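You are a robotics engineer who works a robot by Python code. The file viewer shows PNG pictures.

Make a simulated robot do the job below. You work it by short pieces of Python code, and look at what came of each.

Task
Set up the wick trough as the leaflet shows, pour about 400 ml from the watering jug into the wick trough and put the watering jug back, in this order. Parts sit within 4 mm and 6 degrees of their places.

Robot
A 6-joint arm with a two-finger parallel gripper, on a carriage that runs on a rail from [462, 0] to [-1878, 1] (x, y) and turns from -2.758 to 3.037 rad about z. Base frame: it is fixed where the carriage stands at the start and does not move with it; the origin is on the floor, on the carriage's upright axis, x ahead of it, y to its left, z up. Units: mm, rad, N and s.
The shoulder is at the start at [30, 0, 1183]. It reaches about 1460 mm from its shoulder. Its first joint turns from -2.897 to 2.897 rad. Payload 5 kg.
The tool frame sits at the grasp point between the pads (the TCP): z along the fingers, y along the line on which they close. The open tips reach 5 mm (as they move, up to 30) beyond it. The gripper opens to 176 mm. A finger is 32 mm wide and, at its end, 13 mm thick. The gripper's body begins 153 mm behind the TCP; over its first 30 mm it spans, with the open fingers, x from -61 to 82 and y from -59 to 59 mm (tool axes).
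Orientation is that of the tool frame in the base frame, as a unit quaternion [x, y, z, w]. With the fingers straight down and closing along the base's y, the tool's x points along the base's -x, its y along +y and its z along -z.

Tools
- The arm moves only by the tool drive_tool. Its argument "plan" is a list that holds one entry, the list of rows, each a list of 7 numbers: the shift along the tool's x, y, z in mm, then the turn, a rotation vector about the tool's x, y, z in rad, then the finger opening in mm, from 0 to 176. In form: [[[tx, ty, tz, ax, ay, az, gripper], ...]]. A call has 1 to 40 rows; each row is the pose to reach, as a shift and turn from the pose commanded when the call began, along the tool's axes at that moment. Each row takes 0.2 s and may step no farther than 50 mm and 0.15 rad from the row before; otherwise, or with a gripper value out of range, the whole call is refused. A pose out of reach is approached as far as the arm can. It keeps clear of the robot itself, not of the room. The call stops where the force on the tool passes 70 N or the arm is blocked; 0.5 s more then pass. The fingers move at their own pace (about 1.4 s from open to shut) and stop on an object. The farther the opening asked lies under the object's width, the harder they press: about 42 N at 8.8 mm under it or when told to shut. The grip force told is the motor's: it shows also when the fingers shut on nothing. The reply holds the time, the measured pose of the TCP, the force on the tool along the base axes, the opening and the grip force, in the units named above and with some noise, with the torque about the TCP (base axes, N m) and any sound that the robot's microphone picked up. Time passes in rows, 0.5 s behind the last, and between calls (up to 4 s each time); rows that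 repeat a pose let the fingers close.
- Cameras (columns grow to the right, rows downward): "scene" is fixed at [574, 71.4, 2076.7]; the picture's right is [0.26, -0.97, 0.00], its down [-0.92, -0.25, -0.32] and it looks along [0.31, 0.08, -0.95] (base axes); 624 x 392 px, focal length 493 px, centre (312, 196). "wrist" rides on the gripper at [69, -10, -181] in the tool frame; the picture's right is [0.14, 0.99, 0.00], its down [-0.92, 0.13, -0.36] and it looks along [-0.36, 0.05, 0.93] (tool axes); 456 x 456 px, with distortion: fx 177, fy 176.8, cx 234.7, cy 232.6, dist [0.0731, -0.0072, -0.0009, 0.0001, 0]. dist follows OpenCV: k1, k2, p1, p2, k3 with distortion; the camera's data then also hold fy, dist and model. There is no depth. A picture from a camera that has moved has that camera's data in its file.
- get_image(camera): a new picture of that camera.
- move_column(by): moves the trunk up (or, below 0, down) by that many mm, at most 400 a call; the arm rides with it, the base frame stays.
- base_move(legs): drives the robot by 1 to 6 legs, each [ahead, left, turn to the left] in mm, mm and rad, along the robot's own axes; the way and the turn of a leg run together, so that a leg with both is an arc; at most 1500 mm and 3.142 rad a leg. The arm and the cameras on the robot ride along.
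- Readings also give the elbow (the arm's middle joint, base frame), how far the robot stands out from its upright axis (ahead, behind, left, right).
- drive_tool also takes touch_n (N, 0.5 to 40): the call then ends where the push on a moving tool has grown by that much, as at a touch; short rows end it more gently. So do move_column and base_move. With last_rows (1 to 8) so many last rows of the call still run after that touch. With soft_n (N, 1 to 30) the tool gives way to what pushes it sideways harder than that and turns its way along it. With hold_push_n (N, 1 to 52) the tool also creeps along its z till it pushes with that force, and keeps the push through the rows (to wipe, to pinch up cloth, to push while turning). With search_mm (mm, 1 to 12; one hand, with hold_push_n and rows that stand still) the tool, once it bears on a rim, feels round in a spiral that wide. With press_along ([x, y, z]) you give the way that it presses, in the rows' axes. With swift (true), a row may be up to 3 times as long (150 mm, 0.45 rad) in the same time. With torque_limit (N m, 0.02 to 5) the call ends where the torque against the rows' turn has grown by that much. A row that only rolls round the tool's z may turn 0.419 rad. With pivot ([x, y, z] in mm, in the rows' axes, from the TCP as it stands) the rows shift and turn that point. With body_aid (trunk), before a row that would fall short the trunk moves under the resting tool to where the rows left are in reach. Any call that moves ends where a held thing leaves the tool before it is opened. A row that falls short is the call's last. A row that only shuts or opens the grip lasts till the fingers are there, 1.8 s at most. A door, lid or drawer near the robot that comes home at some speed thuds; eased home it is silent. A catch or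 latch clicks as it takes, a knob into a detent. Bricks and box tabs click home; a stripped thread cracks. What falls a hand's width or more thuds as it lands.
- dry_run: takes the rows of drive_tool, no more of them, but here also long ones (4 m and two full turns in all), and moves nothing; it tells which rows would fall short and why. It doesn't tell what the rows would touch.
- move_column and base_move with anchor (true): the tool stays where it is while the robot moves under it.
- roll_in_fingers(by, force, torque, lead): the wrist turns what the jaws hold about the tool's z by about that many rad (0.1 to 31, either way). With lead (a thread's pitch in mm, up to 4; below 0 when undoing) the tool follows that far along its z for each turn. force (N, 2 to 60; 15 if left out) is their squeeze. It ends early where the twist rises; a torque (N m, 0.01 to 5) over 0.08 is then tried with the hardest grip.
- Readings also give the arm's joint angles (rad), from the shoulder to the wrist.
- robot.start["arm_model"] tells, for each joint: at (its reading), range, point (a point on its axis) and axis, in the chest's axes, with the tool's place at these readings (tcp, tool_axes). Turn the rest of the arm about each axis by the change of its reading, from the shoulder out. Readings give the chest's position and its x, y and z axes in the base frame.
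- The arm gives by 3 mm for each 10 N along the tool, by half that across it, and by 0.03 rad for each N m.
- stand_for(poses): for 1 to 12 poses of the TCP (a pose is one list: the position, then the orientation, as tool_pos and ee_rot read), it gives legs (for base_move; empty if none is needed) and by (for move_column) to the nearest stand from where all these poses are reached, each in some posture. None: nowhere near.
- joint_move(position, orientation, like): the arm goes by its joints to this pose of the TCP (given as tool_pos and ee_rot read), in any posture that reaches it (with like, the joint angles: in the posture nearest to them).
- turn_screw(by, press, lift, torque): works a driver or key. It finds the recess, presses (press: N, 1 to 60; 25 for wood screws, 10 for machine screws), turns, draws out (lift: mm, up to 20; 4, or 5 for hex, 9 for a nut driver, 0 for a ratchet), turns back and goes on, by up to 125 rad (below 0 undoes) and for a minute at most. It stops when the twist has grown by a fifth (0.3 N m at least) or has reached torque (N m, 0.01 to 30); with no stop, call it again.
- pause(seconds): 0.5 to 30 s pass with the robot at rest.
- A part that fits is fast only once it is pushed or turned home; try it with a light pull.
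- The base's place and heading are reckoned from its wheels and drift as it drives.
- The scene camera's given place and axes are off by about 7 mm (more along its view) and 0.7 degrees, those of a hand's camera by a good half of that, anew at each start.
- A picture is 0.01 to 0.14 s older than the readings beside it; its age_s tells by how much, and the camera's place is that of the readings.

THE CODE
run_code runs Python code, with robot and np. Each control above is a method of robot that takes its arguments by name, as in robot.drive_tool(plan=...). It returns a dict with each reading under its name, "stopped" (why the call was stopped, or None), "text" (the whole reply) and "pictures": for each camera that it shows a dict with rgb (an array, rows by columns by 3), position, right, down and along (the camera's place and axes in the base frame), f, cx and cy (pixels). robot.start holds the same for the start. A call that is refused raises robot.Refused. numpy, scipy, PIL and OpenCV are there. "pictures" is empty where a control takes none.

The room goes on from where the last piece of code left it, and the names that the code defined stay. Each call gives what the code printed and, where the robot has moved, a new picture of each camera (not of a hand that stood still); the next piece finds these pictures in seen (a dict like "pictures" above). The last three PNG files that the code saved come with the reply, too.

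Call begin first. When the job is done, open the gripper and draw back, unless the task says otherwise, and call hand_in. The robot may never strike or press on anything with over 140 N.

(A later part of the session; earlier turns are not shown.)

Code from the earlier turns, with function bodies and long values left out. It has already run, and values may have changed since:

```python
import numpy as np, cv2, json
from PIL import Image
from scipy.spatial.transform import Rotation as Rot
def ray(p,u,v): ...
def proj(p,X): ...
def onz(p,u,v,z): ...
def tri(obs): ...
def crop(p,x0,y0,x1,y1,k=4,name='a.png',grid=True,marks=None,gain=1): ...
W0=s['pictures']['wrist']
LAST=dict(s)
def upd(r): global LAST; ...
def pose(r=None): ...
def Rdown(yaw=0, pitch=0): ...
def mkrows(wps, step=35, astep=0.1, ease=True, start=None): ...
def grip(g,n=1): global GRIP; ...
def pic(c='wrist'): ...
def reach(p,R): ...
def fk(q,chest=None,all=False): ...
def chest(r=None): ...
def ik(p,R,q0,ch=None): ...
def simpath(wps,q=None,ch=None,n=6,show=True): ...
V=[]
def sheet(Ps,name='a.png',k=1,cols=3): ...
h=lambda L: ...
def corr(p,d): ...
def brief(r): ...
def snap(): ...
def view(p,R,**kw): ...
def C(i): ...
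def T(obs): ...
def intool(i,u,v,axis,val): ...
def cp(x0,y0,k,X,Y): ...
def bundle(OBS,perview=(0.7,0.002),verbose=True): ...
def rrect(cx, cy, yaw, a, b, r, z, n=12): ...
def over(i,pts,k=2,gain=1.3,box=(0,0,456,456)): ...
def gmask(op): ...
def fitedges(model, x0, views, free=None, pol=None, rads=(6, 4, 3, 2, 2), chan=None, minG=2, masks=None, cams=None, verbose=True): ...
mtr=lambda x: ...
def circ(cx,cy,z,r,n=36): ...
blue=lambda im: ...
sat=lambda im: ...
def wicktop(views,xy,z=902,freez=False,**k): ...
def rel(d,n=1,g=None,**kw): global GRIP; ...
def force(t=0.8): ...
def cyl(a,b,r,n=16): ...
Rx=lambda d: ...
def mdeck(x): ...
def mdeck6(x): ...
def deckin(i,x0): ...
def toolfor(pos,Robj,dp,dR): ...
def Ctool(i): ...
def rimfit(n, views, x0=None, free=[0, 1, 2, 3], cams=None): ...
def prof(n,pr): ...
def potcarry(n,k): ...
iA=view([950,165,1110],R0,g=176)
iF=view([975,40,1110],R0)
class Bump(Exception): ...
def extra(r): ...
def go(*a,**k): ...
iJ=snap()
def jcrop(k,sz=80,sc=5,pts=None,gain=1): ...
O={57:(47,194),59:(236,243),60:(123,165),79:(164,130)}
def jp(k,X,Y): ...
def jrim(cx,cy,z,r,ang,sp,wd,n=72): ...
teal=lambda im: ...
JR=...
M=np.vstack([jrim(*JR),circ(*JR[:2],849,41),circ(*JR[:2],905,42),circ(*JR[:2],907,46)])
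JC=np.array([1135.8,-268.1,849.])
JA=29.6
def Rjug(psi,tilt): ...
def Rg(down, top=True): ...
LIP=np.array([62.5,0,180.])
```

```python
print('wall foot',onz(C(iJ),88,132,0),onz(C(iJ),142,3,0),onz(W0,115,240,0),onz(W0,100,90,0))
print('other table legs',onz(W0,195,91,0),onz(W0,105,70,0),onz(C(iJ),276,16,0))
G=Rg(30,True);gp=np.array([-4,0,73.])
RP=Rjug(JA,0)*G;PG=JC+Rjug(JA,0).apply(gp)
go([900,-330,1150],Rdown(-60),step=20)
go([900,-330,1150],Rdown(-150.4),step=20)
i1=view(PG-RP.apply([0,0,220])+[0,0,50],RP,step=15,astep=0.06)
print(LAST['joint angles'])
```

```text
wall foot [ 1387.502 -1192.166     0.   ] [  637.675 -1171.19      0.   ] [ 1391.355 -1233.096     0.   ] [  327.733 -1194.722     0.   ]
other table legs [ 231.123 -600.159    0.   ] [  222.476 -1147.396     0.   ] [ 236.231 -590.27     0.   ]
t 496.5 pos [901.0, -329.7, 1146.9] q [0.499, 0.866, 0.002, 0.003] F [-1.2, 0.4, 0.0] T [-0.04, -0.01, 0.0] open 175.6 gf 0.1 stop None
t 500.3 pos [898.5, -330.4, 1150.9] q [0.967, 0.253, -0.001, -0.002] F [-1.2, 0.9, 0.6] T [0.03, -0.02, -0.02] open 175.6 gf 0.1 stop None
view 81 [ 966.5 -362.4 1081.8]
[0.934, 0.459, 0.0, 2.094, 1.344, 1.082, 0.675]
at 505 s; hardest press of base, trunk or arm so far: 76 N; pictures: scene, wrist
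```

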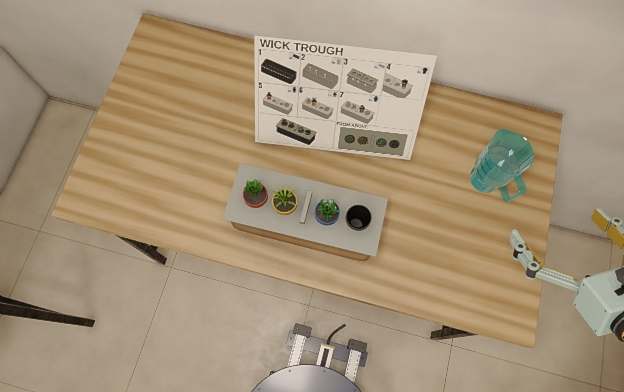

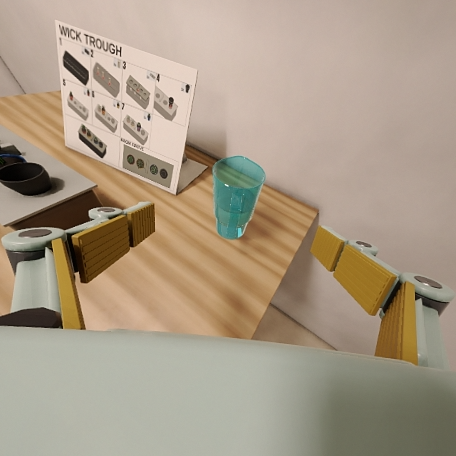

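```python
rout=lambda z:np.interp(z,[849,903,907,1029],[39,43,47,54])
def unwrap(c,cen=JC,R=None,az=(-60,60),zs=(0,185),k=6,rf=rout):
    R=R or Rjug(JA,0)
    A=np.radians(np.linspace(az[0],az[1],int((az[1]-az[0])*0.87*k)));Z=np.arange(zs[1],zs[0],-1/k)
    AA,ZZ=np.meshgrid(A,Z);rr=rf(ZZ+849)
    X=R.apply(np.c_[(rr*np.cos(AA)).ravel(),(rr*np.sin(AA)).ravel(),ZZ.ravel()])+cen
    uv=proj(c,X).reshape(*AA.shape,2).astype(np.float32)
    im=cv2.remap(c['rgb'],uv[...,0],uv[...,1],cv2.INTER_CUBIC)
    for z in range(10,zs[1],10):
        Y=int((zs[1]-z)*k);cv2.line(im,(0,Y),(12,Y),(255,0,0),1);cv2.putText(im,str(z),(14,Y+4),0,.45,(255,0,0),1)
    return im
sheet([unwrap(C(k),az=(60,190),k=5) for k in (61,54,75)],'a.png',1,3)
Image.fromarray(over(i1,np.vstack([jrim(*JR),circ(*JC,39)]),8,1,(185,140,295,255))).save('b.png')
```

```text
at 505 s; hardest press of base, trunk or arm so far: 76 N; pictures: a.png, b.png
```

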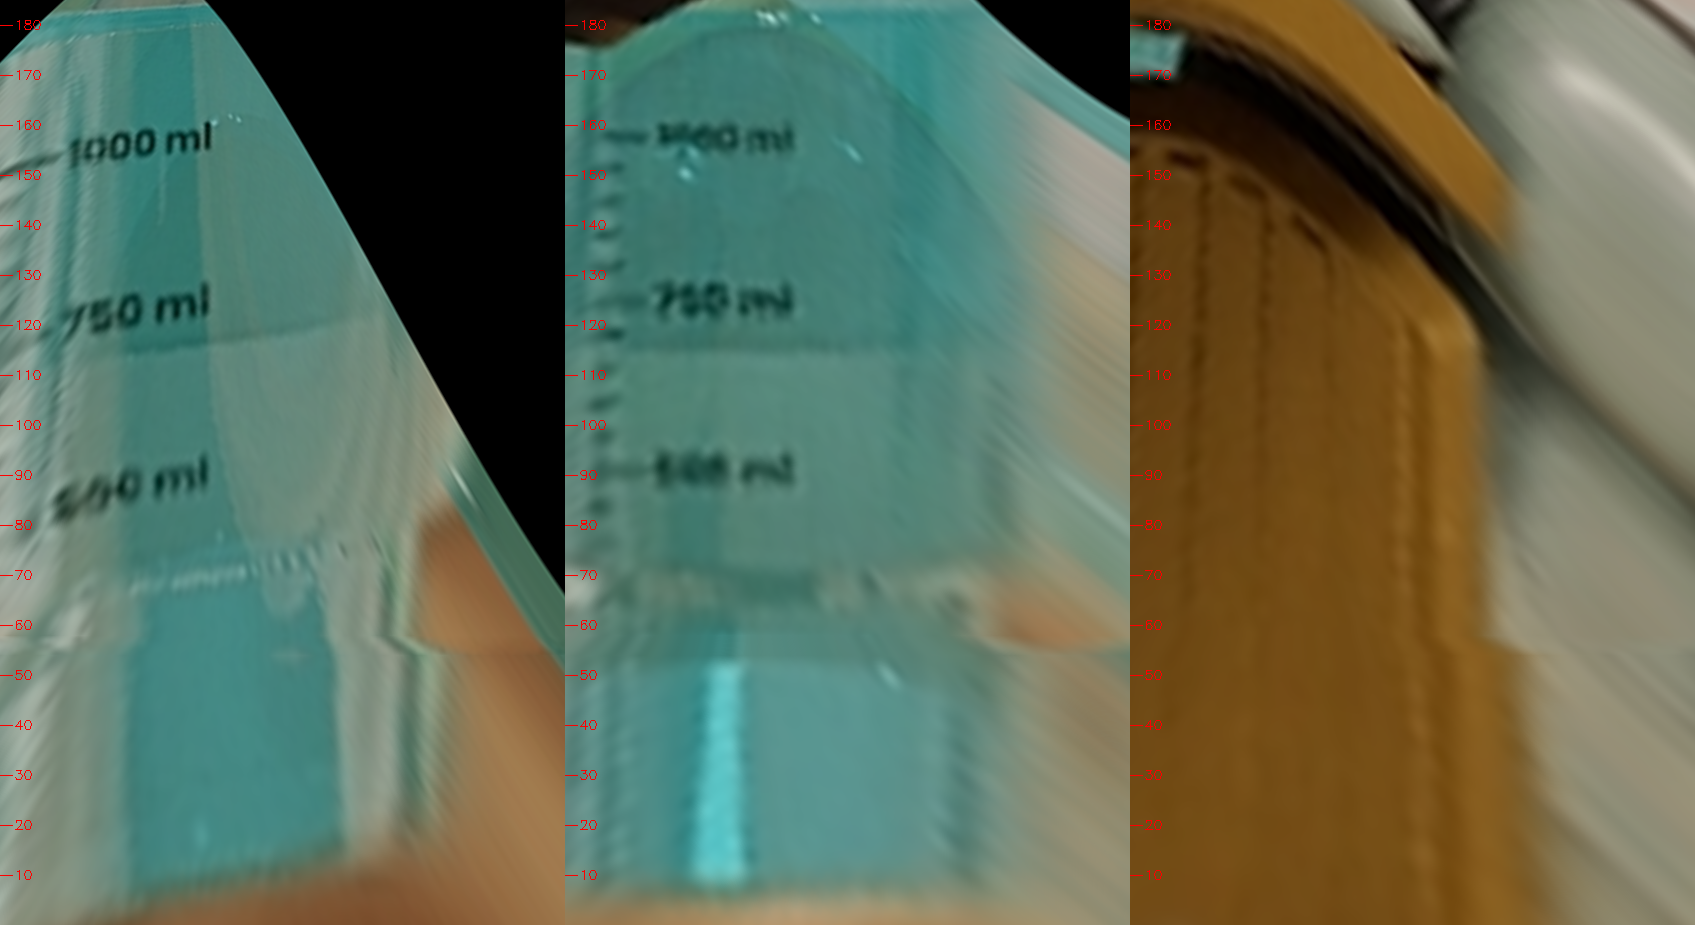

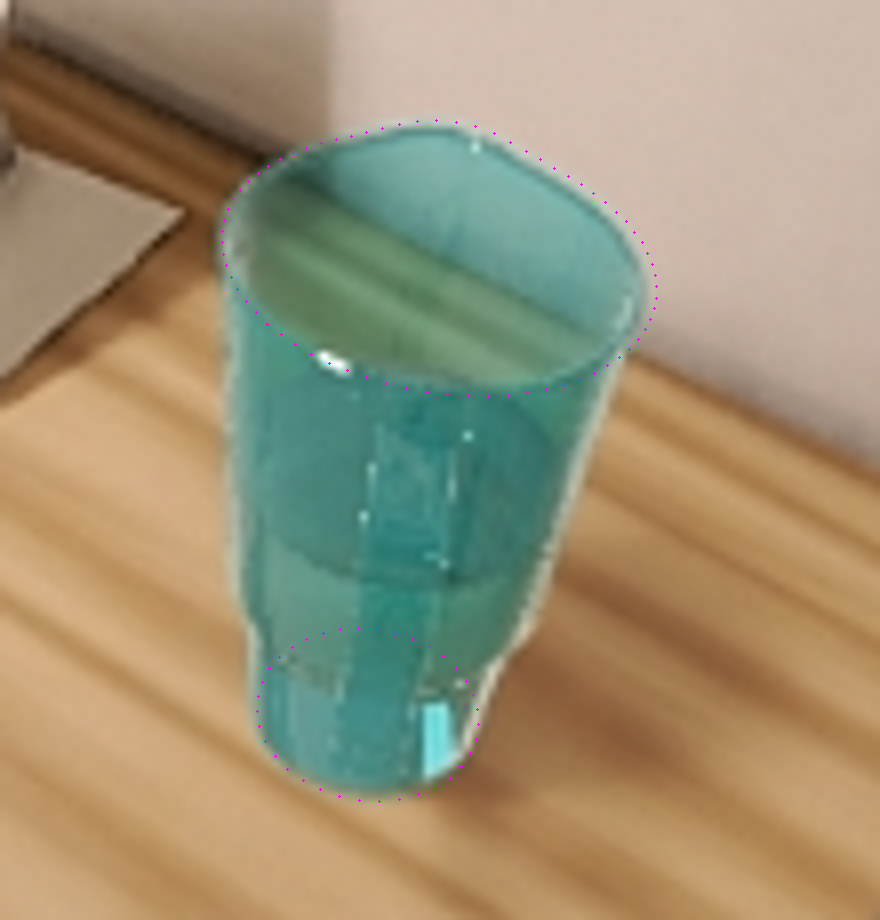

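```python
gp=np.array([-2,0,86.]);PG=JC+Rjug(JA,0).apply(gp)
i2=view(PG-RP.apply([0,0,130]),RP,step=15,g=150,fine=1)
J2=fitedges(lambda x:[jrim(*x)],JR,[i1,i2],free=[0,1],pol=[1],chan=teal,rads=(3,2,2),minG=5,cams={k:Ctool(k) for k in (i1,i2)})
J3=fitedges(lambda x:[jrim(*x)],JR,[i2],free=[0,1,3,4],pol=[1],chan=teal,rads=(3,2,2),minG=5,cams={i2:Ctool(i2)})
Image.fromarray(over(Ctool(i2),np.vstack([jrim(*J2),circ(*J2[:2],849,39)]),6,1,(165,110,315,270))).save('a.png')
r=upd(robot.pause(seconds=4));print(r['text'])
```

```text
view 82 [1036.6 -325.9  999.3]
fit [1132.323 -267.063 1028.841   54.344    0.511    9.236    0.347] n 106 med|res| 0.24
fit [1132.854 -267.663 1028.841   53.699    0.519    9.236    0.347] n 56 med|res| 0.21
clock: 513.0
tool_pos: [1036.6, -325.8, 999.3]
ee_rot: [0.838, 0.222, 0.483, -0.125]
contact_force: [0.3, 1.1, -0.1]
mean force: [-0.04, -0.06, -0.15]
ft_torque: [0.0, 0.0, -0.01]
opening: 149.5
grip_force: 0.0
joint angles: [0.812, 0.583, 0.0, 2.11, 1.532, 0.998, 0.522]
elbow: [616.4, -289.4, 1572.6]
trunk travel left (down, up): [-20.0, 330.0]
robot x, y, heading: [318.4, -1.5, -0.01]
stands out: [782.0, 2427.0, 352.0, 535.0]
chest position: [319.1, -0.1, 1053.2]
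chest axes: [[1.0, -0.0071, 0.0], [0.0071, 1.0, 0.0], [0.0, 0.0, 1.0]]
hardest press of base, trunk or arm so far: 76 N
stops so far: 3
at 513 s; hardest press of base, trunk or arm so far: 76 N; pictures: scene, wrist, a.png
```

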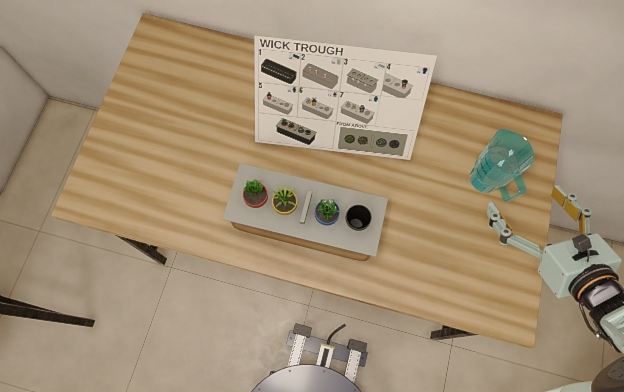

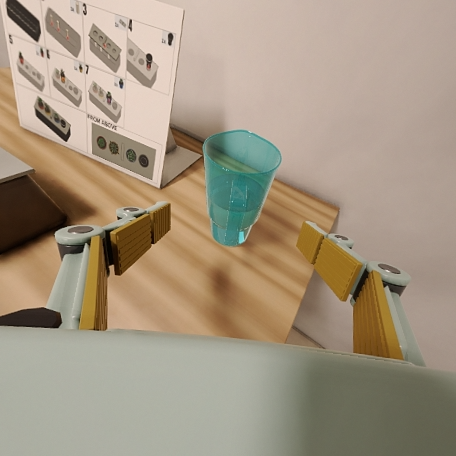

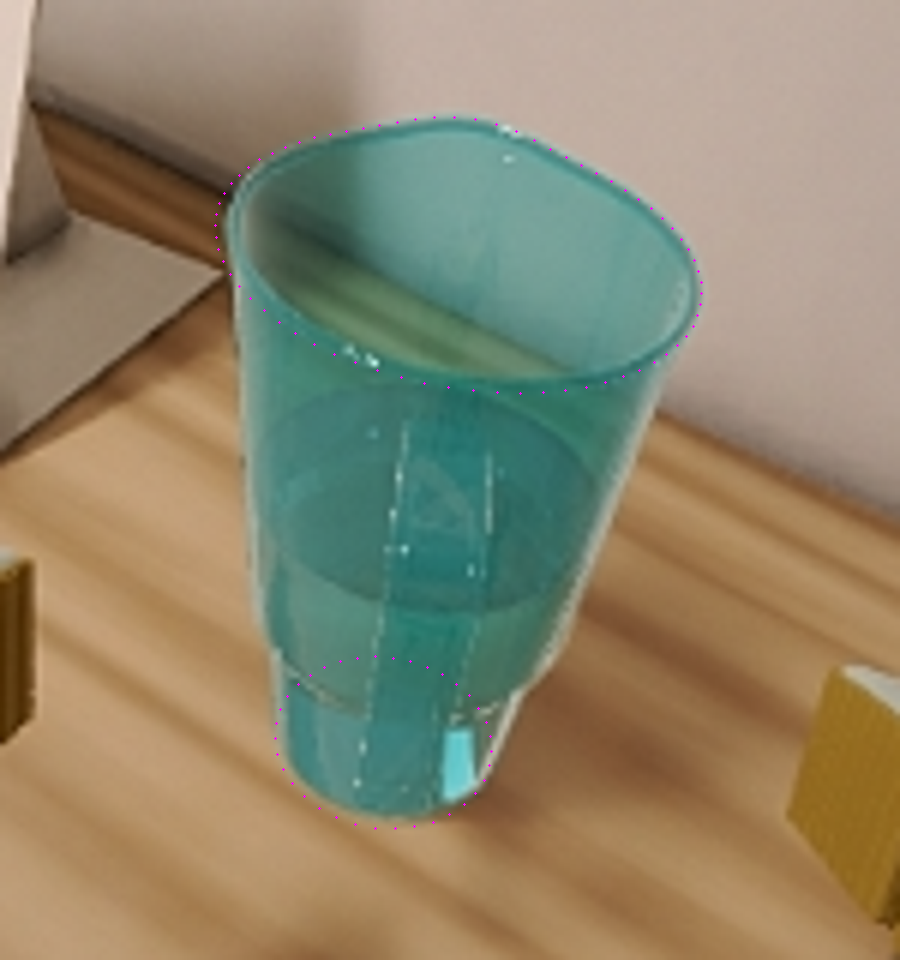

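```python
JC=np.array([1134,-267.5,849.]);PG=JC+Rjug(JA,0).apply(gp)
go(PG-RP.apply([0,0,70]),RP,step=12,quiet=True)
go(PG,RP,step=5,ease=False,touch_n=3)
go(PG,RP,fine=1)
i3=snap()
J4=fitedges(lambda x:[jrim(*x)],[*JC[:2],1029,53.5,.517,9.2,.347],[i3],free=[0,1,2,4],pol=[1],chan=teal,rads=(5,3,2,2),minG=5,cams={i3:Ctool(i3)})
Image.fromarray(over(Ctool(i3),np.vstack([jrim(*J4),circ(*J4[:2],849,38)]),4,1,(110,40,380,340))).save('a.png')
```

```text
t 518.3 pos [1132.7, -267.7, 933.8] q [0.836, 0.222, 0.485, -0.127] F [0.5, 0.1, 0.8] T [0.03, -0.01, 0.01] open 149.5 gf 0.1 stop None
t 519.3 pos [1130.6, -268.0, 934.0] q [0.838, 0.222, 0.482, -0.127] F [0.9, -0.2, 0.0] T [-0.02, -0.01, -0.05] open 149.5 gf 0.0 stop None
fit [1133.326 -267.77  1027.418   53.5      0.53     9.2      0.347] n 69 med|res| 0.41
at 520 s; hardest press of base, trunk or arm so far: 76 N; pictures: scene, wrist, a.png
```

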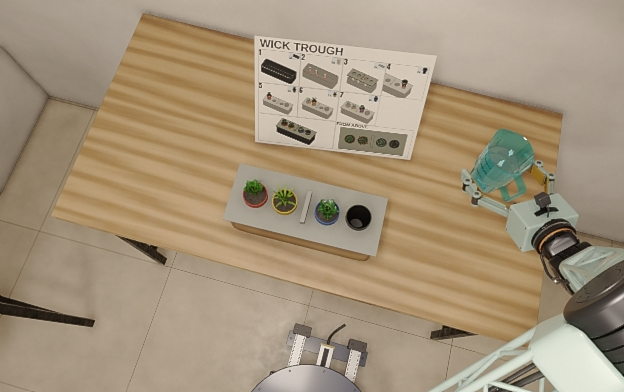

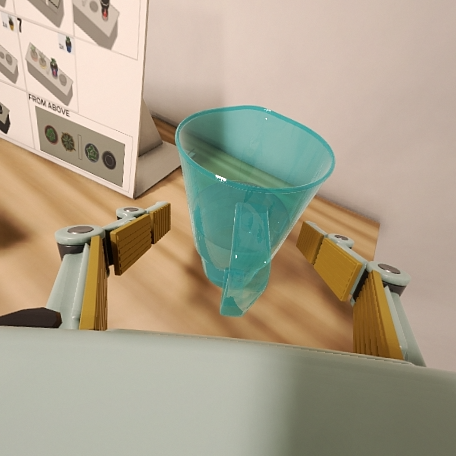

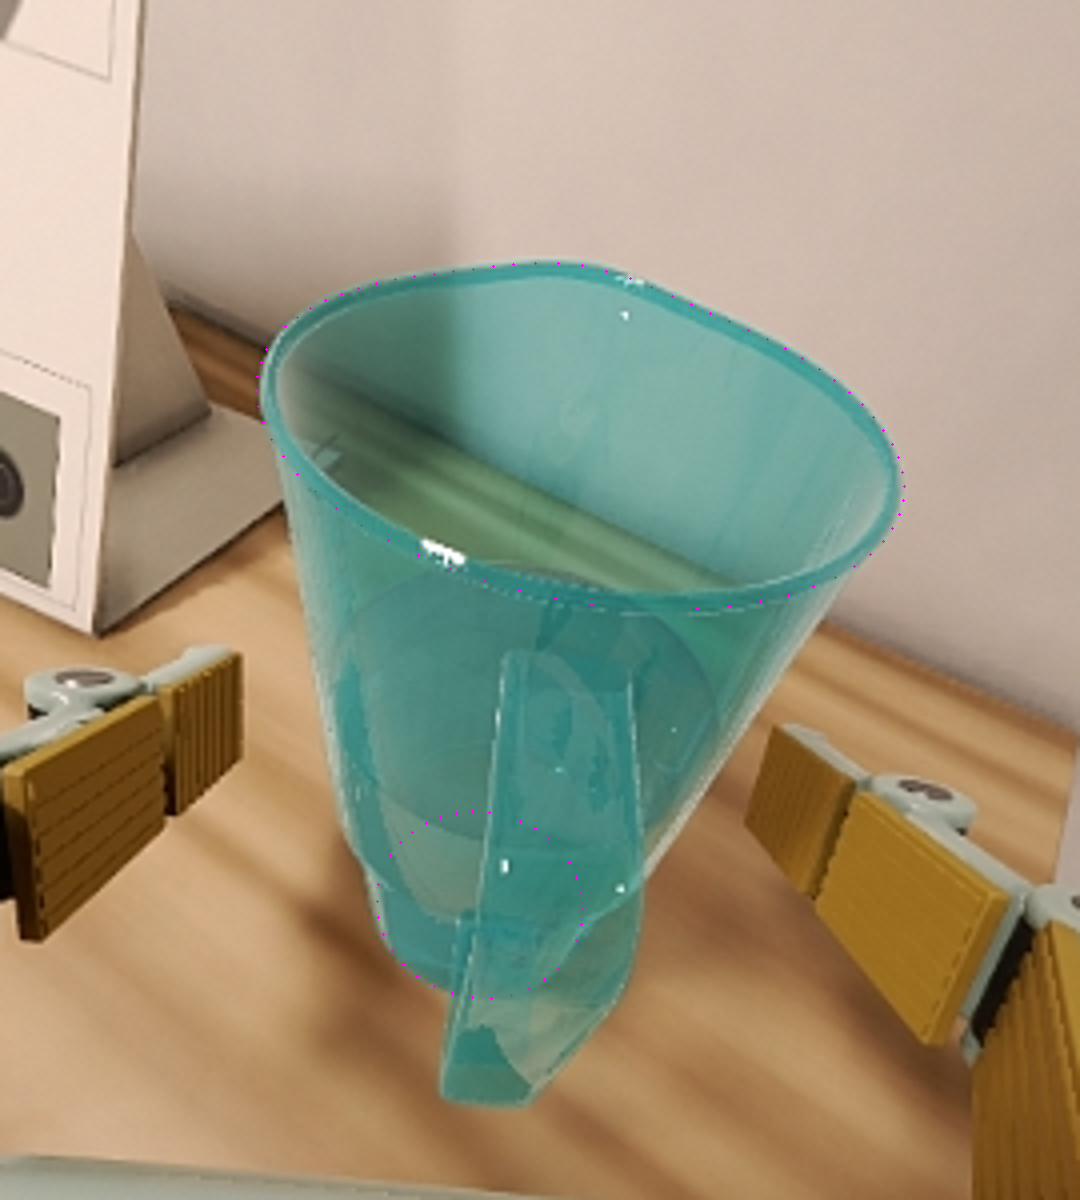

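```python
grip(108,2)
rows=[[0,0,0,0,0,0,g] for g in (104,100,96,92,88,84,80,80,80)]
GRIP=80;r=upd(robot.drive_tool(plan=[rows]));brief(r)
force()
i4=snap();PGm,RPm=pose()
rel([0,0,30],n=10)
F0=force(4)
i5=snap()
sheet([crop(V[k],140,80,360,330,4,None) for k in (i4,i5)],'a.png',1,2)
```

```text
t 520.8 pos [1130.7, -268.0, 934.3] q [0.837, 0.223, 0.482, -0.131] F [0.4, 0.2, 0.7] T [0.01, 0.03, 0.0] open 108.0 gf 0.2 stop None
t 523.1 pos [1130.8, -268.2, 934.5] q [0.837, 0.223, 0.482, -0.131] F [0.2, -0.1, -0.1] T [0.07, 0.02, -0.05] open 99.3 gf 41.2 stop None
pause [1130.8, -268.2, 934.5] F [-1.0, 1.1, 0.2] T [0.06, 0.11, -0.06] [-0.26, 0.09, -0.03] []
t 526.9 pos [1133.6, -266.5, 962.6] q [0.838, 0.222, 0.481, -0.132] F [0.1, 0.2, -7.8] T [-0.01, 0.01, 0.0] open 99.3 gf 40.8 stop None
pause [1133.6, -266.5, 962.6] F [-0.2, 0.1, -7.2] T [-0.03, 0.02, 0.01] [-0.07, -0.05, -7.14] []
at 531 s; hardest press of base, trunk or arm so far: 76 N; pictures: scene, wrist, a.png
```

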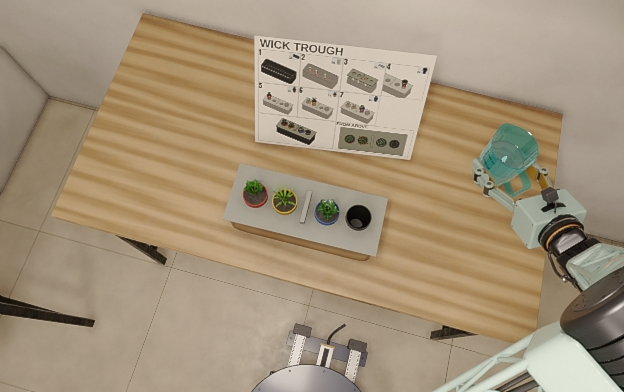

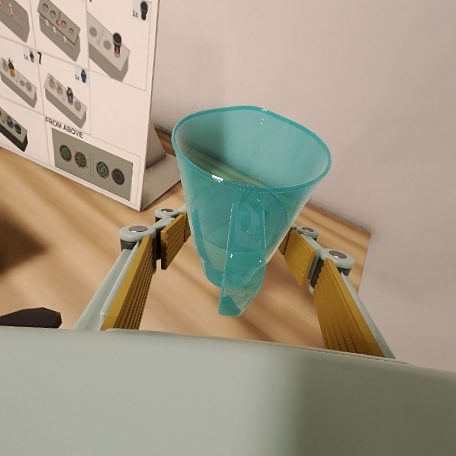

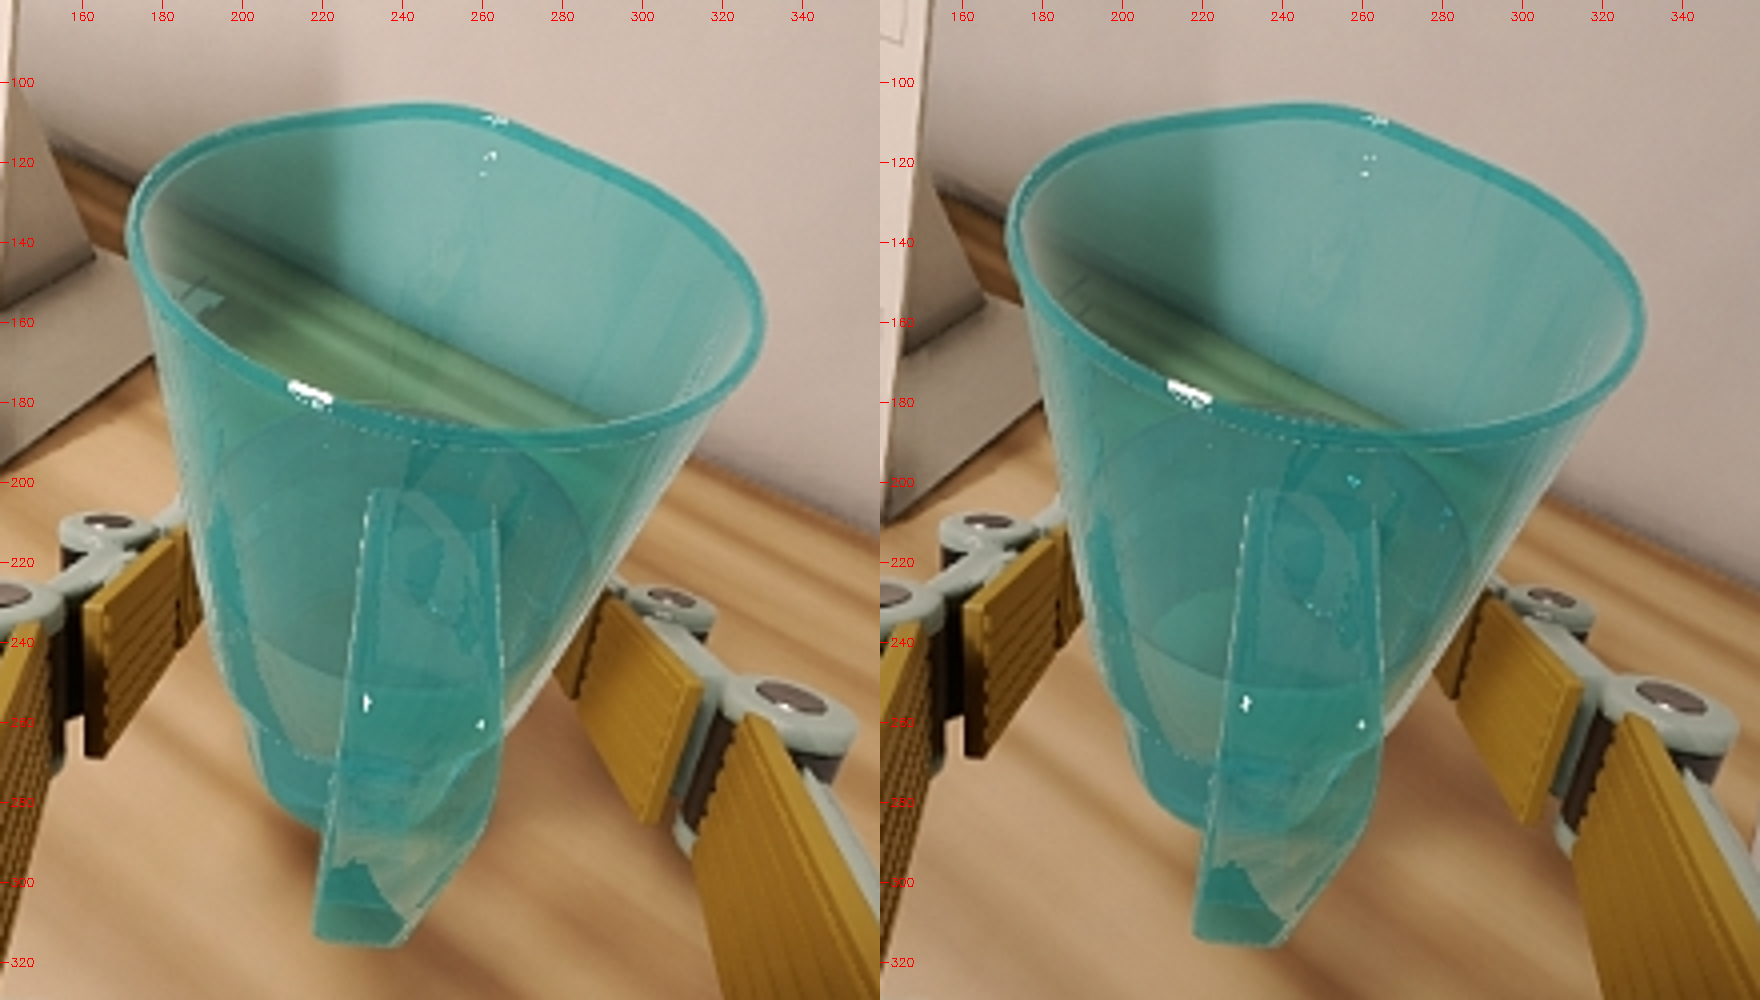

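```python
c4=Ctool(i4)
J5=fitedges(lambda x:[jrim(*x)],J4,[i4],free=[0,1,2,4],pol=[1],chan=teal,rads=(4,3,2,2),minG=5,cams={i4:c4})
# jug frame in the tool frame (origin on the axis, 180 below the rim)
Ri=V[i4]['tR'].inv();JO=Ri.apply(np.array([J5[0],J5[1],J5[2]-180])-V[i4]['tp']);JRt=Ri*Rot.from_euler('z',0.522)
print('jug in tool',JO,(JRt*G).as_rotvec(),'lip in tool',JO+JRt.apply(LIP))
def jugpose(i): return V[i]['tp']+V[i]['tR'].apply(JO),V[i]['tR']*JRt
def level(i,h0,r0=48,free=[0,1]):
    o,R=jugpose(i)
    m=np.ones((456,456),np.uint8)
    x=fitedges(lambda x:[circ(*(o+R.apply([0,0,x[0]]))[:2],o[2]+x[0],x[1],72)],[h0,r0],[i],free=free,pol=[1],rads=(4,3,2,2),minG=1,cams={i:Ctool(i)},masks={i:m})
    return x,circ(*(o+R.apply([0,0,x[0]]))[:2],o[2]+x[0],x[1],72)
x,L=level(i4,113);x2,L2=level(i5,113)
sheet([over(Ctool(i4),np.vstack([L,jrim(*J5)]),5,1,(160,90,340,290)),over(Ctool(i5),L2,5,1,(160,90,340,290))],'a.png',1,2)
# volume model
rin=lambda h:np.interp(h,[3,60,70,180],[36.5,41,46.3,51.2])
hh=np.arange(3.5,180,1.);tt=np.arange(180)*2*np.pi/180-np.pi;ss=np.sqrt((np.arange(30)+.5)/30)
HH,TT,SS=np.meshgrid(hh,tt,ss,indexing='ij');RR=rin(HH)+9.2*np.exp(-(TT/.347)**2)*np.clip((HH-130)/50,0,1)**1.5
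PX=(RR*SS*np.cos(TT)).ravel();PH=HH.ravel();DV=(RR**2*np.pi/180/30).ravel()/1000
print([round(DV[PH<h_].sum()) for h_ in (91,125,157.5,x[0])])
def vrem(t): t=np.radians(t);return DV[PH*np.cos(t)-PX*np.sin(t)<180*np.cos(t)-60.4*np.sin(t)].sum()
print([(t,round(vrem(t))) for t in range(40,86,2)])
```

```text
fit [1132.682 -266.437 1027.584   53.5      0.536    9.2      0.347] n 67 med|res| 0.36
jug in tool [-73.998   0.005  45.667] [-0.008  0.    -0.003] lip in tool [113.12   -0.898   9.715]
fit [112.842  48.399] n 66 med|res| 0.25
fit [112.915  48.436] n 65 med|res| 0.22
[473, 719, 967, 631]
[(40, 762), (42, 735), (44, 706), (46, 676), (48, 644), (50, 611), (52, 576), (54, 540), (56, 501), (58, 460), (60, 415), (62, 367), (64, 317), (66, 267), (68, 219), (70, 173), (72, 131), (74, 93), (76, 59), (78, 31), (80, 10), (82, 0), (84, 0)]
at 531 s; hardest press of base, trunk or arm so far: 76 N; pictures: a.png
```

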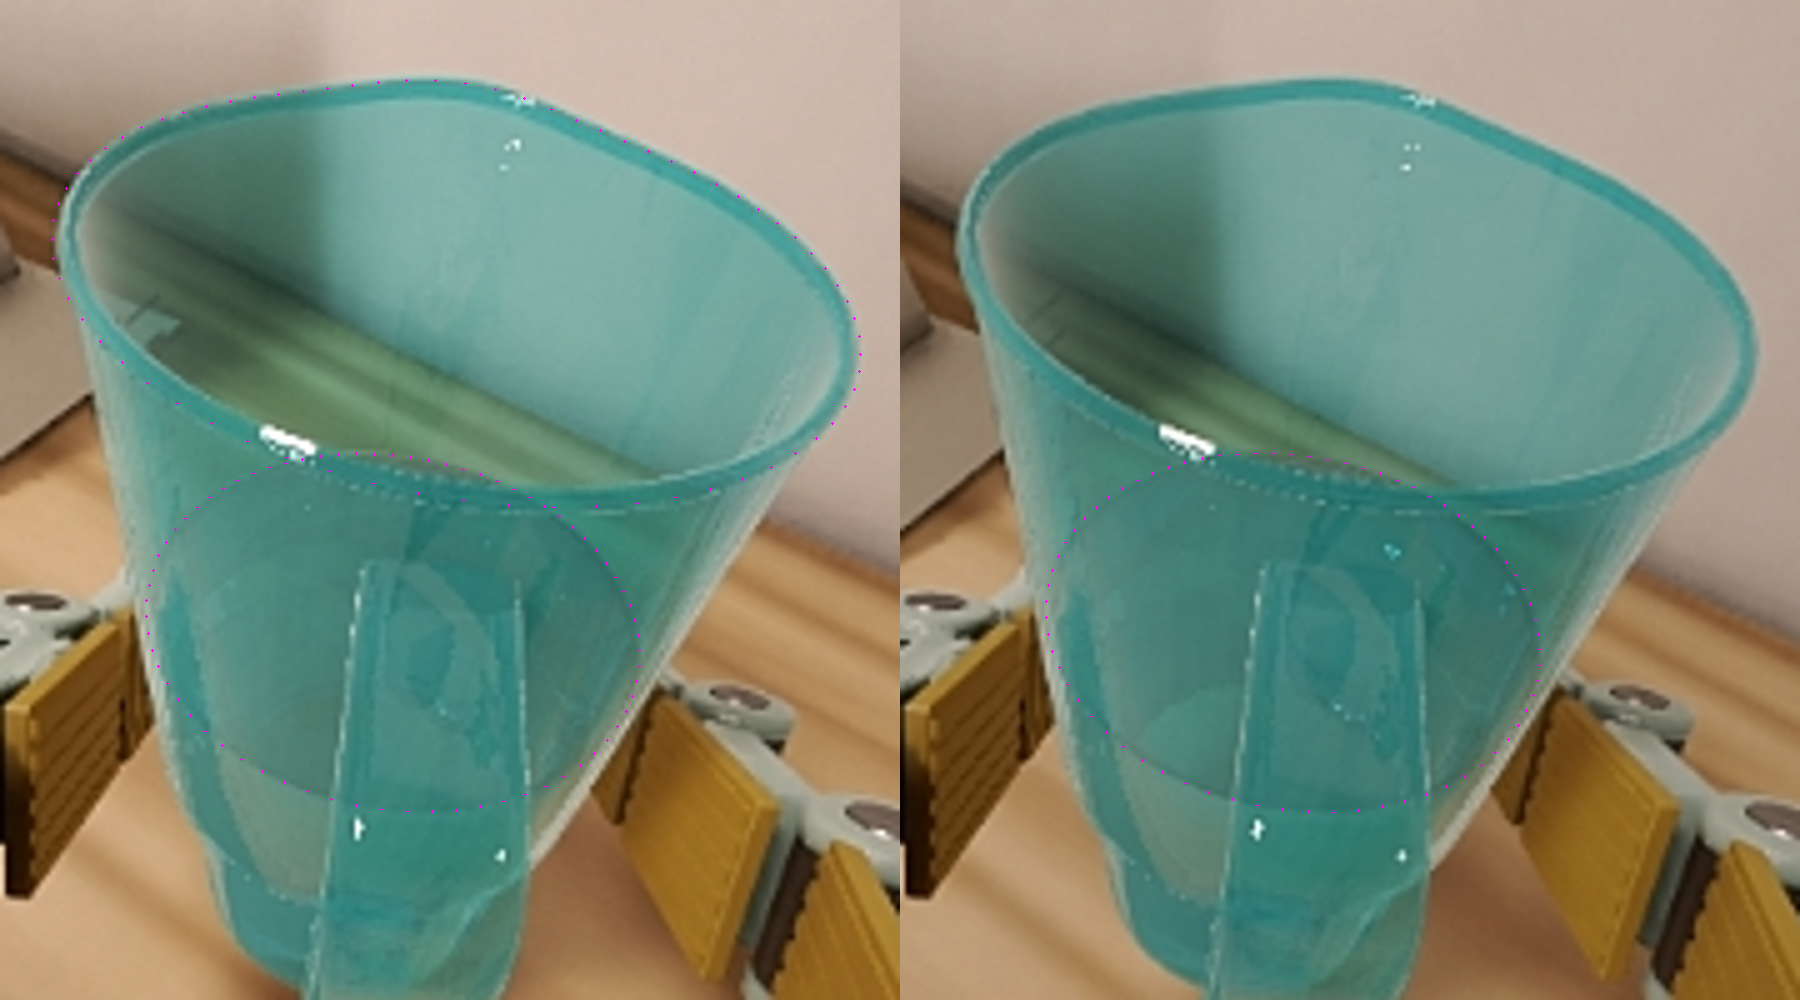

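```python
LT=JO+JRt.apply(LIP)
def toolat(psi,tilt,lip):
    Rt=Rjug(psi,tilt)*JRt.inv();return np.array(lip,float)-Rt.apply(LT),Rt
def lipnow():
    p,R=pose();Rj=R*JRt;z=Rj.apply([0,0,1]);return p+R.apply(LT),np.degrees(np.arccos(z[2]))
xf=fitedges(lambda x:[circ(*x)],[902,37,988,29.5],[iF,iA,65,57,60],pol=[1],rads=(3,2,2));FC=np.array([902.0,37.3,988.5])
h_,t_=np.meshgrid(np.arange(0,181,3.),np.arange(72)*2*np.pi/72-np.pi)
r_=np.interp(h_,[0,60,68,180],[39,44,49,54])+9.2*np.exp(-(t_/.347)**2)*np.clip((h_-110)/70,0,1)
JP=np.c_[(r_*np.cos(t_)).ravel(),(r_*np.sin(t_)).ravel(),h_.ravel()]
def clear(psi,tilt,lip):
    X=Rjug(psi,tilt).apply(JP-LIP)+lip
    d1=np.hypot(np.clip(np.linalg.norm(X[:,:2]-FC[:2],axis=1)-30,0,None),np.clip(X[:,2]-989.5,0,None)).min()
    d2=np.linalg.norm(np.clip(np.abs(X-[901,162,900])-[74,185,58],0,None),axis=1).min()
    return round(d1,1),round(d2,1),round(X[:,2].min()-850,1)
PSI=85;u=np.array([np.cos(np.radians(PSI)),np.sin(np.radians(PSI)),0])
def lipat(back,z): return np.r_[(FC-back*u)[:2],z]
path=[(0,130,1120),(20,75,1075),(35,30,1035),(42,12,1018),(46,8,1012),(50,8,1010),(58,8,1006),(68,8,1004),(72,8,1004)]
for t,b_,z in path: print(t,lipat(b_,z),clear(PSI,t,lipat(b_,z)))
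simpath([(pose()[0]+[0,0,70],RP)]+[toolat(PSI,t,lipat(b_,z)) for t,b_,z in path])
p,R=pose()
go(p+[0,0,65],toolat(29.9,0,p)[1],step=10)
go(*toolat(PSI,0,lipat(130,1120)),step=12,astep=0.04);print(lipnow())
F1=force(5)
i6=snap()
```

```text
fit [903.143  36.51  991.893  27.831] n 179 med|res| 0.31
0 [ 890.67   -92.205 1120.   ] (np.float64(115.1), np.float64(90.7), np.float64(90.0))
20 [ 895.463  -37.415 1075.   ] (np.float64(81.0), np.float64(66.4), np.float64(63.9))
35 [ 899.385    7.414 1035.   ] (np.float64(31.5), np.float64(31.1), np.float64(51.0))
42 [ 900.954   25.346 1018.   ] (np.float64(10.8), np.float64(15.9), np.float64(50.0))
46 [ 901.303   29.33  1012.   ] (np.float64(5.7), np.float64(14.1), np.float64(53.9))
50 [ 901.303   29.33  1010.   ] (np.float64(6.1), np.float64(17.8), np.float64(62.3))
58 [ 901.303   29.33  1006.   ] (np.float64(6.4), np.float64(24.1), np.float64(80.5))
68 [ 901.303   29.33  1004.   ] (np.float64(8.9), np.float64(33.4), np.float64(108.4))
72 [ 901.303   29.33  1004.   ] (np.float64(10.6), np.float64(37.5), np.float64(120.7))
[1133.6 -266.4 1032.6] q [0.646 0.569 2.022 1.604 0.924 0.648] err 0.0 margin 0.53 min|q5| 0.92
[ 885.591 -157.02  1026.916] q [0.706 0.582 2.009 0.784 1.412 0.448] err 0.0 margin 0.55 min|q5| 1.03
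[ 887.952 -130.039 1009.765] q [0.574 0.438 2.086 0.679 1.11  0.614] err 0.0 margin 0.48 min|q5| 1.11
[890.678 -98.876 996.039] q [0.415 0.351 2.149 0.541 0.878 0.838] err 0.0 margin 0.42 min|q5| 0.88
[891.902 -84.882 992.326] q [0.329 0.32  2.17  0.433 0.787 0.996] err 0.0 margin 0.40 min|q5| 0.79
[892.118 -82.413 994.103] q [0.286 0.303 2.174 0.35  0.754 1.1  ] err 0.0 margin 0.39 min|q5| 0.75
[892.033 -83.385 999.968] q [0.248 0.286 2.171 0.255 0.738 1.212] err 0.0 margin 0.39 min|q5| 0.74
[ 892.008  -83.679 1011.805] q [0.166 0.259 2.166 0.051 0.728 1.45 ] err 0.0 margin 0.40 min|q5| 0.73
[ 892.246  -80.959 1029.407] q [ 0.056  0.24   2.154 -0.202  0.769  1.746] err 0.0 margin 0.40 min|q5| 0.73
[ 892.424  -78.925 1037.064] q [ 0.011  0.237  2.148 -0.293  0.801  1.854] err 0.0 margin 0.41 min|q5| 0.77
t 533.4 pos [1132.9, -267.6, 1029.1] q [0.838, 0.222, 0.481, -0.132] F [-0.3, 1.0, -7.6] T [-0.03, 0.08, -0.02] open 99.3 gf 40.8 stop None
t 539.2 pos [885.3, -157.8, 1027.1] q [0.639, 0.588, 0.366, -0.335] F [0.3, 0.6, -6.9] T [-0.01, 0.05, 0.0] open 99.3 gf 40.8 stop None
(array([ 889.742,  -92.133, 1119.617]), np.float64(0.7112476569114534))
pause [885.5, -157.9, 1027.2] F [-0.1, -0.4, -7.1] T [-0.03, 0.0, 0.0] [0.1, 0.05, -7.17] []
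at 545 s; hardest press of base, trunk or arm so far: 76 N; pictures: scene, wrist
```

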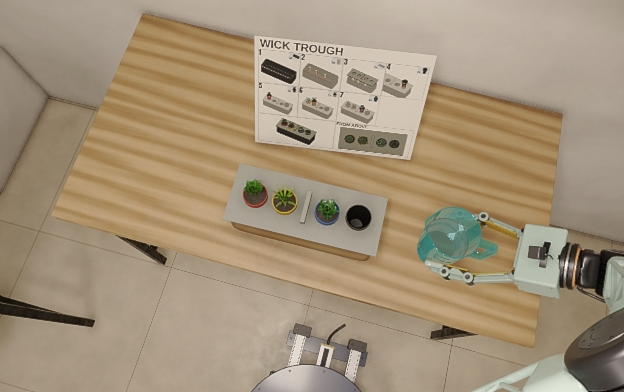

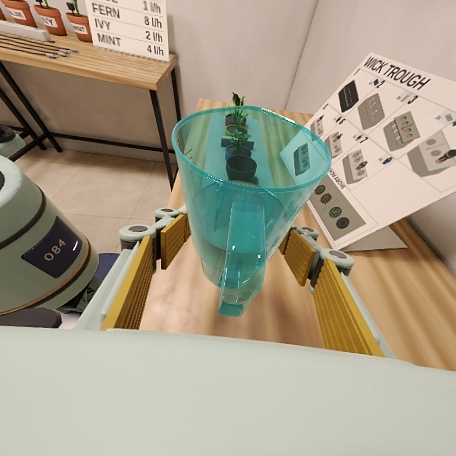

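```python
path=np.array([(0,130,1120),(20,75,1077),(35,30,1040),(42,12,1023),(46,8,1016),(50,8,1013),(58,8,1009),(68,8,1007),(76,8,1007)],float)
OFF=np.zeros(3)
def at(t): return toolat(PSI,t,lipat(np.interp(t,path[:,0],path[:,1]),np.interp(t,path[:,0],path[:,2]))+OFF)
TILT=0
def tilt(t1,rate,hold=0,ease=True,**kw):
    # rate in degrees per row
    global TILT
    n=max(1,int(np.ceil(abs(t1-TILT)/rate)));w=np.ones(n+(2 if ease and n>3 else 0))
    if ease and n>3: w[0]=w[-1]=.3;w[1]=w[-2]=.7
    ts=TILT+(t1-TILT)*np.cumsum(w)/w.sum();p0,R0=pose();rows=[]
    for t in list(ts)+[t1]*hold:
        p,R=at(t);rows.append([*map(float,R0.inv().apply(p-p0)),*map(float,(R0.inv()*R).as_rotvec()),GRIP])
    r=upd(robot.drive_tool(plan=[rows],**kw));TILT=t1;brief(r);print('   lip',lipnow())
    if r['stopped'] or 'leant' in r['text'] or 'out of reach' in r['text']: raise Bump(r['text'])
    return r
tilt(38,1.5)
F2=force(4)
i7=snap()
def pourview(i,k=5,box=(150,40,350,260)):
    o,R=jugpose(i);lp=o+R.apply(LIP)
    M=np.vstack([circ(*FC,29.5),FC[None],lp[None],np.r_[lp[:2],FC[2]][None]])
    return over(Ctool(i),M,k,1.3,box)
Image.fromarray(pourview(i7)).save('a.png')
```

```text
t 550.6 pos [890.1, -92.9, 999.5] q [0.723, 0.663, 0.14, -0.137] F [0.2, 0.3, -6.9] T [-0.04, -0.03, -0.03] open 99.3 gf 40.9 stop None
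   lip (array([ 898.714,   14.94 , 1033.962]), np.float64(37.40157598850781))
pause [890.3, -93.0, 999.5] F [0.6, 0.2, -6.4] T [0.01, 0.02, 0.05] [-0.01, -0.02, -7.09] []
at 555 s; hardest press of base, trunk or arm so far: 76 N; pictures: scene, wrist, a.png
```

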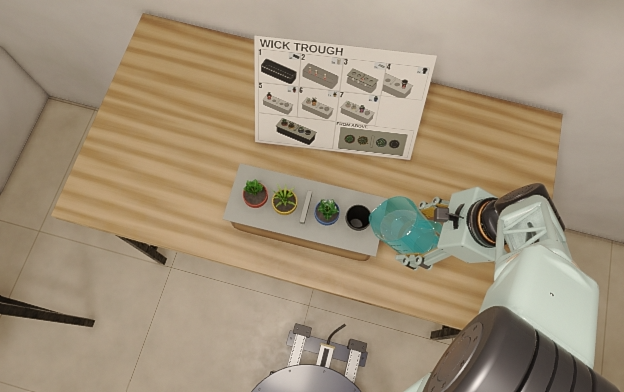

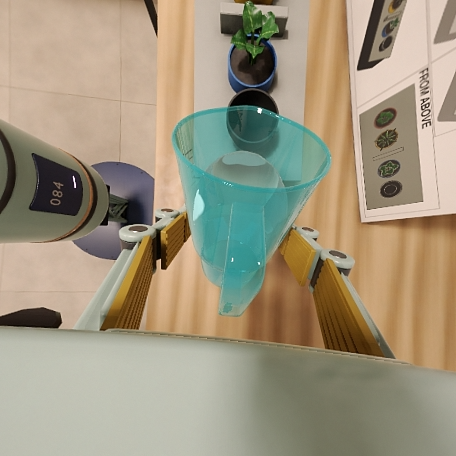

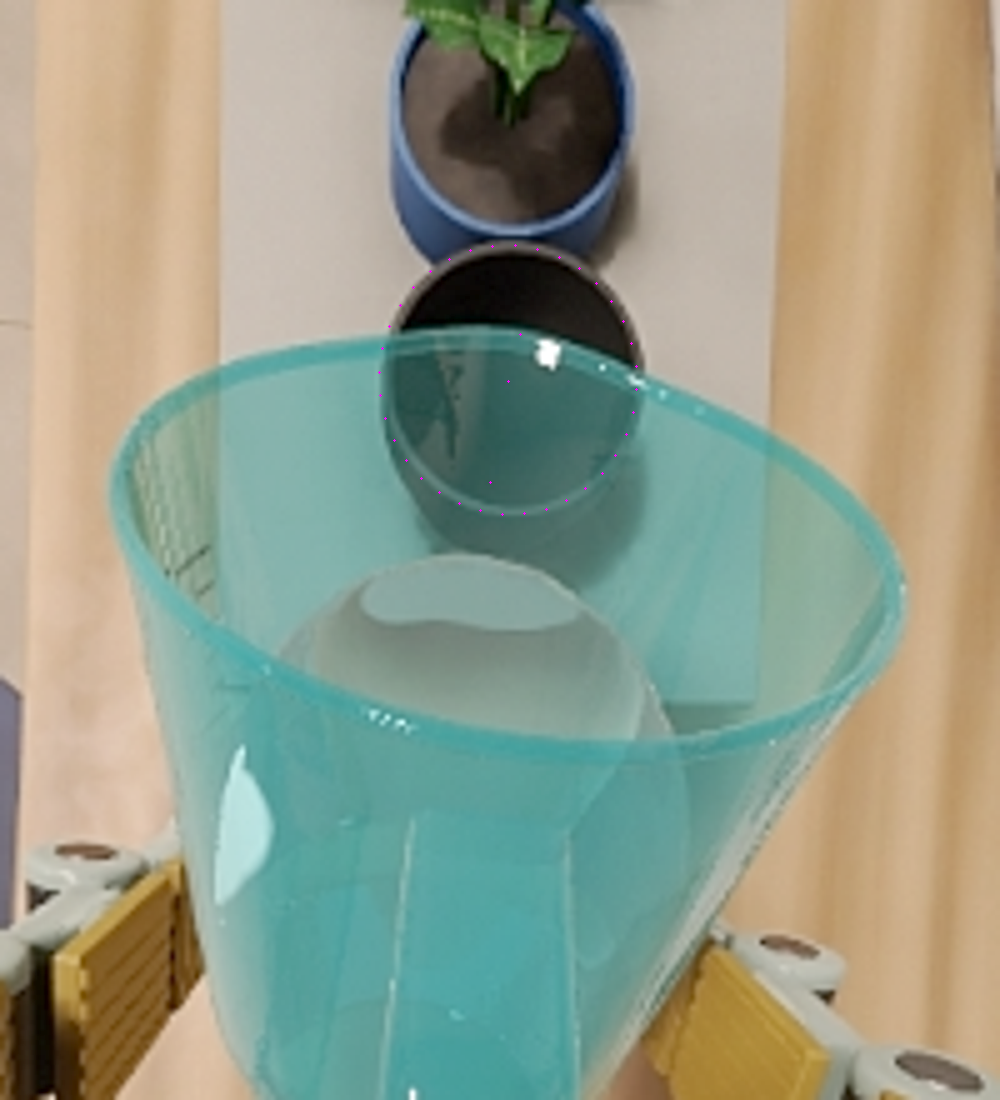

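```python
OFF=np.array([0.8,0,0])
tilt(46,0.5)
F3=force(3)
i8=snap()
Image.fromarray(pourview(i8)).save('a.png')
```

```text
t 558.8 pos [893.1, -82.3, 998.2] q [0.734, 0.669, 0.084, -0.081] F [0.5, 0.6, -6.9] T [-0.09, 0.0, -0.04] open 99.3 gf 41.0 stop None
   lip (array([ 902.612,   29.592, 1014.966]), np.float64(46.57706122079945))
pause [893.1, -82.4, 997.9] F [0.4, 0.0, -7.8] T [0.05, 0.03, 0.01] [-0.11, -0.02, -7.18] []
at 562 s; hardest press of base, trunk or arm so far: 76 N; pictures: scene, wrist, a.png
```

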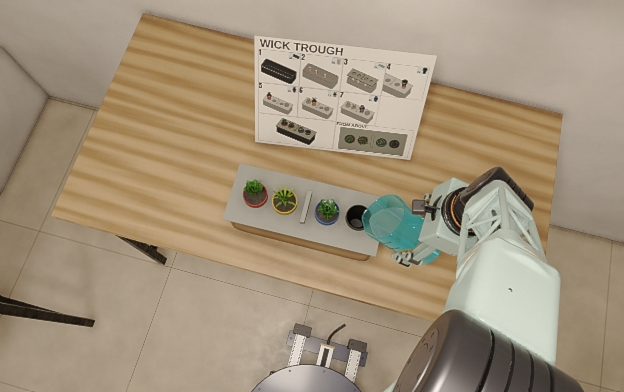

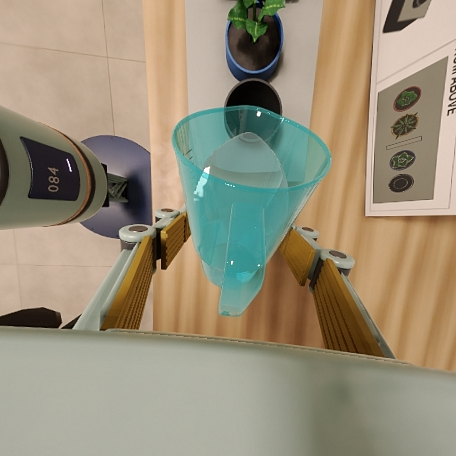

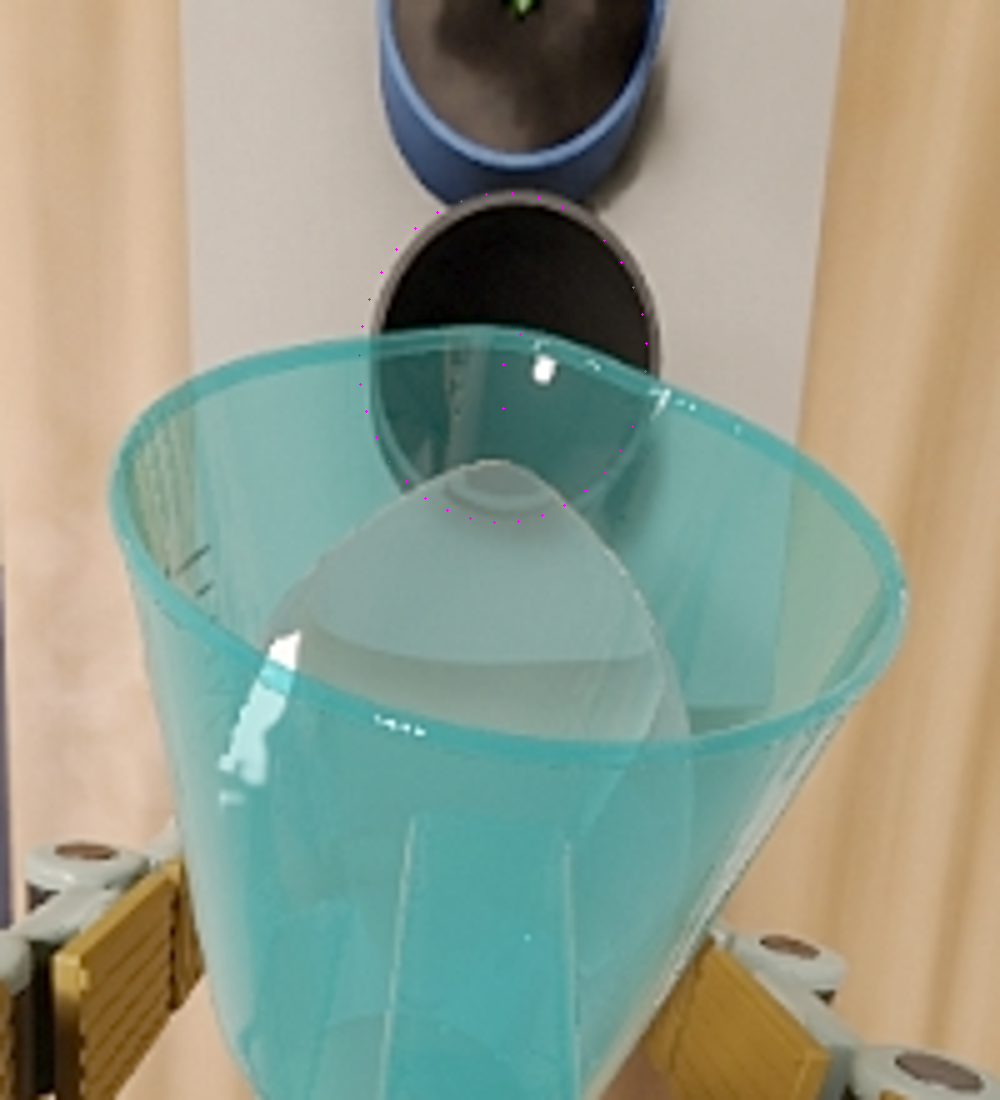

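```python
OFF=np.array([3.5,0,0])
W0f=7.15
tilt(52,0.3)
pa=pic();pa['tp'],pa['tR']=pose();pa['open']=99;V.append(pa);i9=len(V)-1
F=force(2);print('poured ~',round((W0f+F[2])/9.81*1000))
i10=snap()
sheet([pourview(i9,4),pourview(i10,4)],'a.png',1,2)
```

```text
t 566.8 pos [894.3, -84.2, 1005.5] q [0.734, 0.675, 0.051, -0.053] F [-0.3, -0.4, -7.3] T [0.07, -0.03, -0.02] open 99.3 gf 41.1 stop None
   lip (array([ 902.867,   28.802, 1012.464]), np.float64(51.552858290962135))
pause [894.4, -84.2, 1005.3] F [0.5, -0.2, -7.4] T [0.05, -0.05, 0.01] [-0.03, 0.07, -7.25] []
poured ~ -10
at 570 s; hardest press of base, trunk or arm so far: 76 N; pictures: scene, wrist, a.png
```

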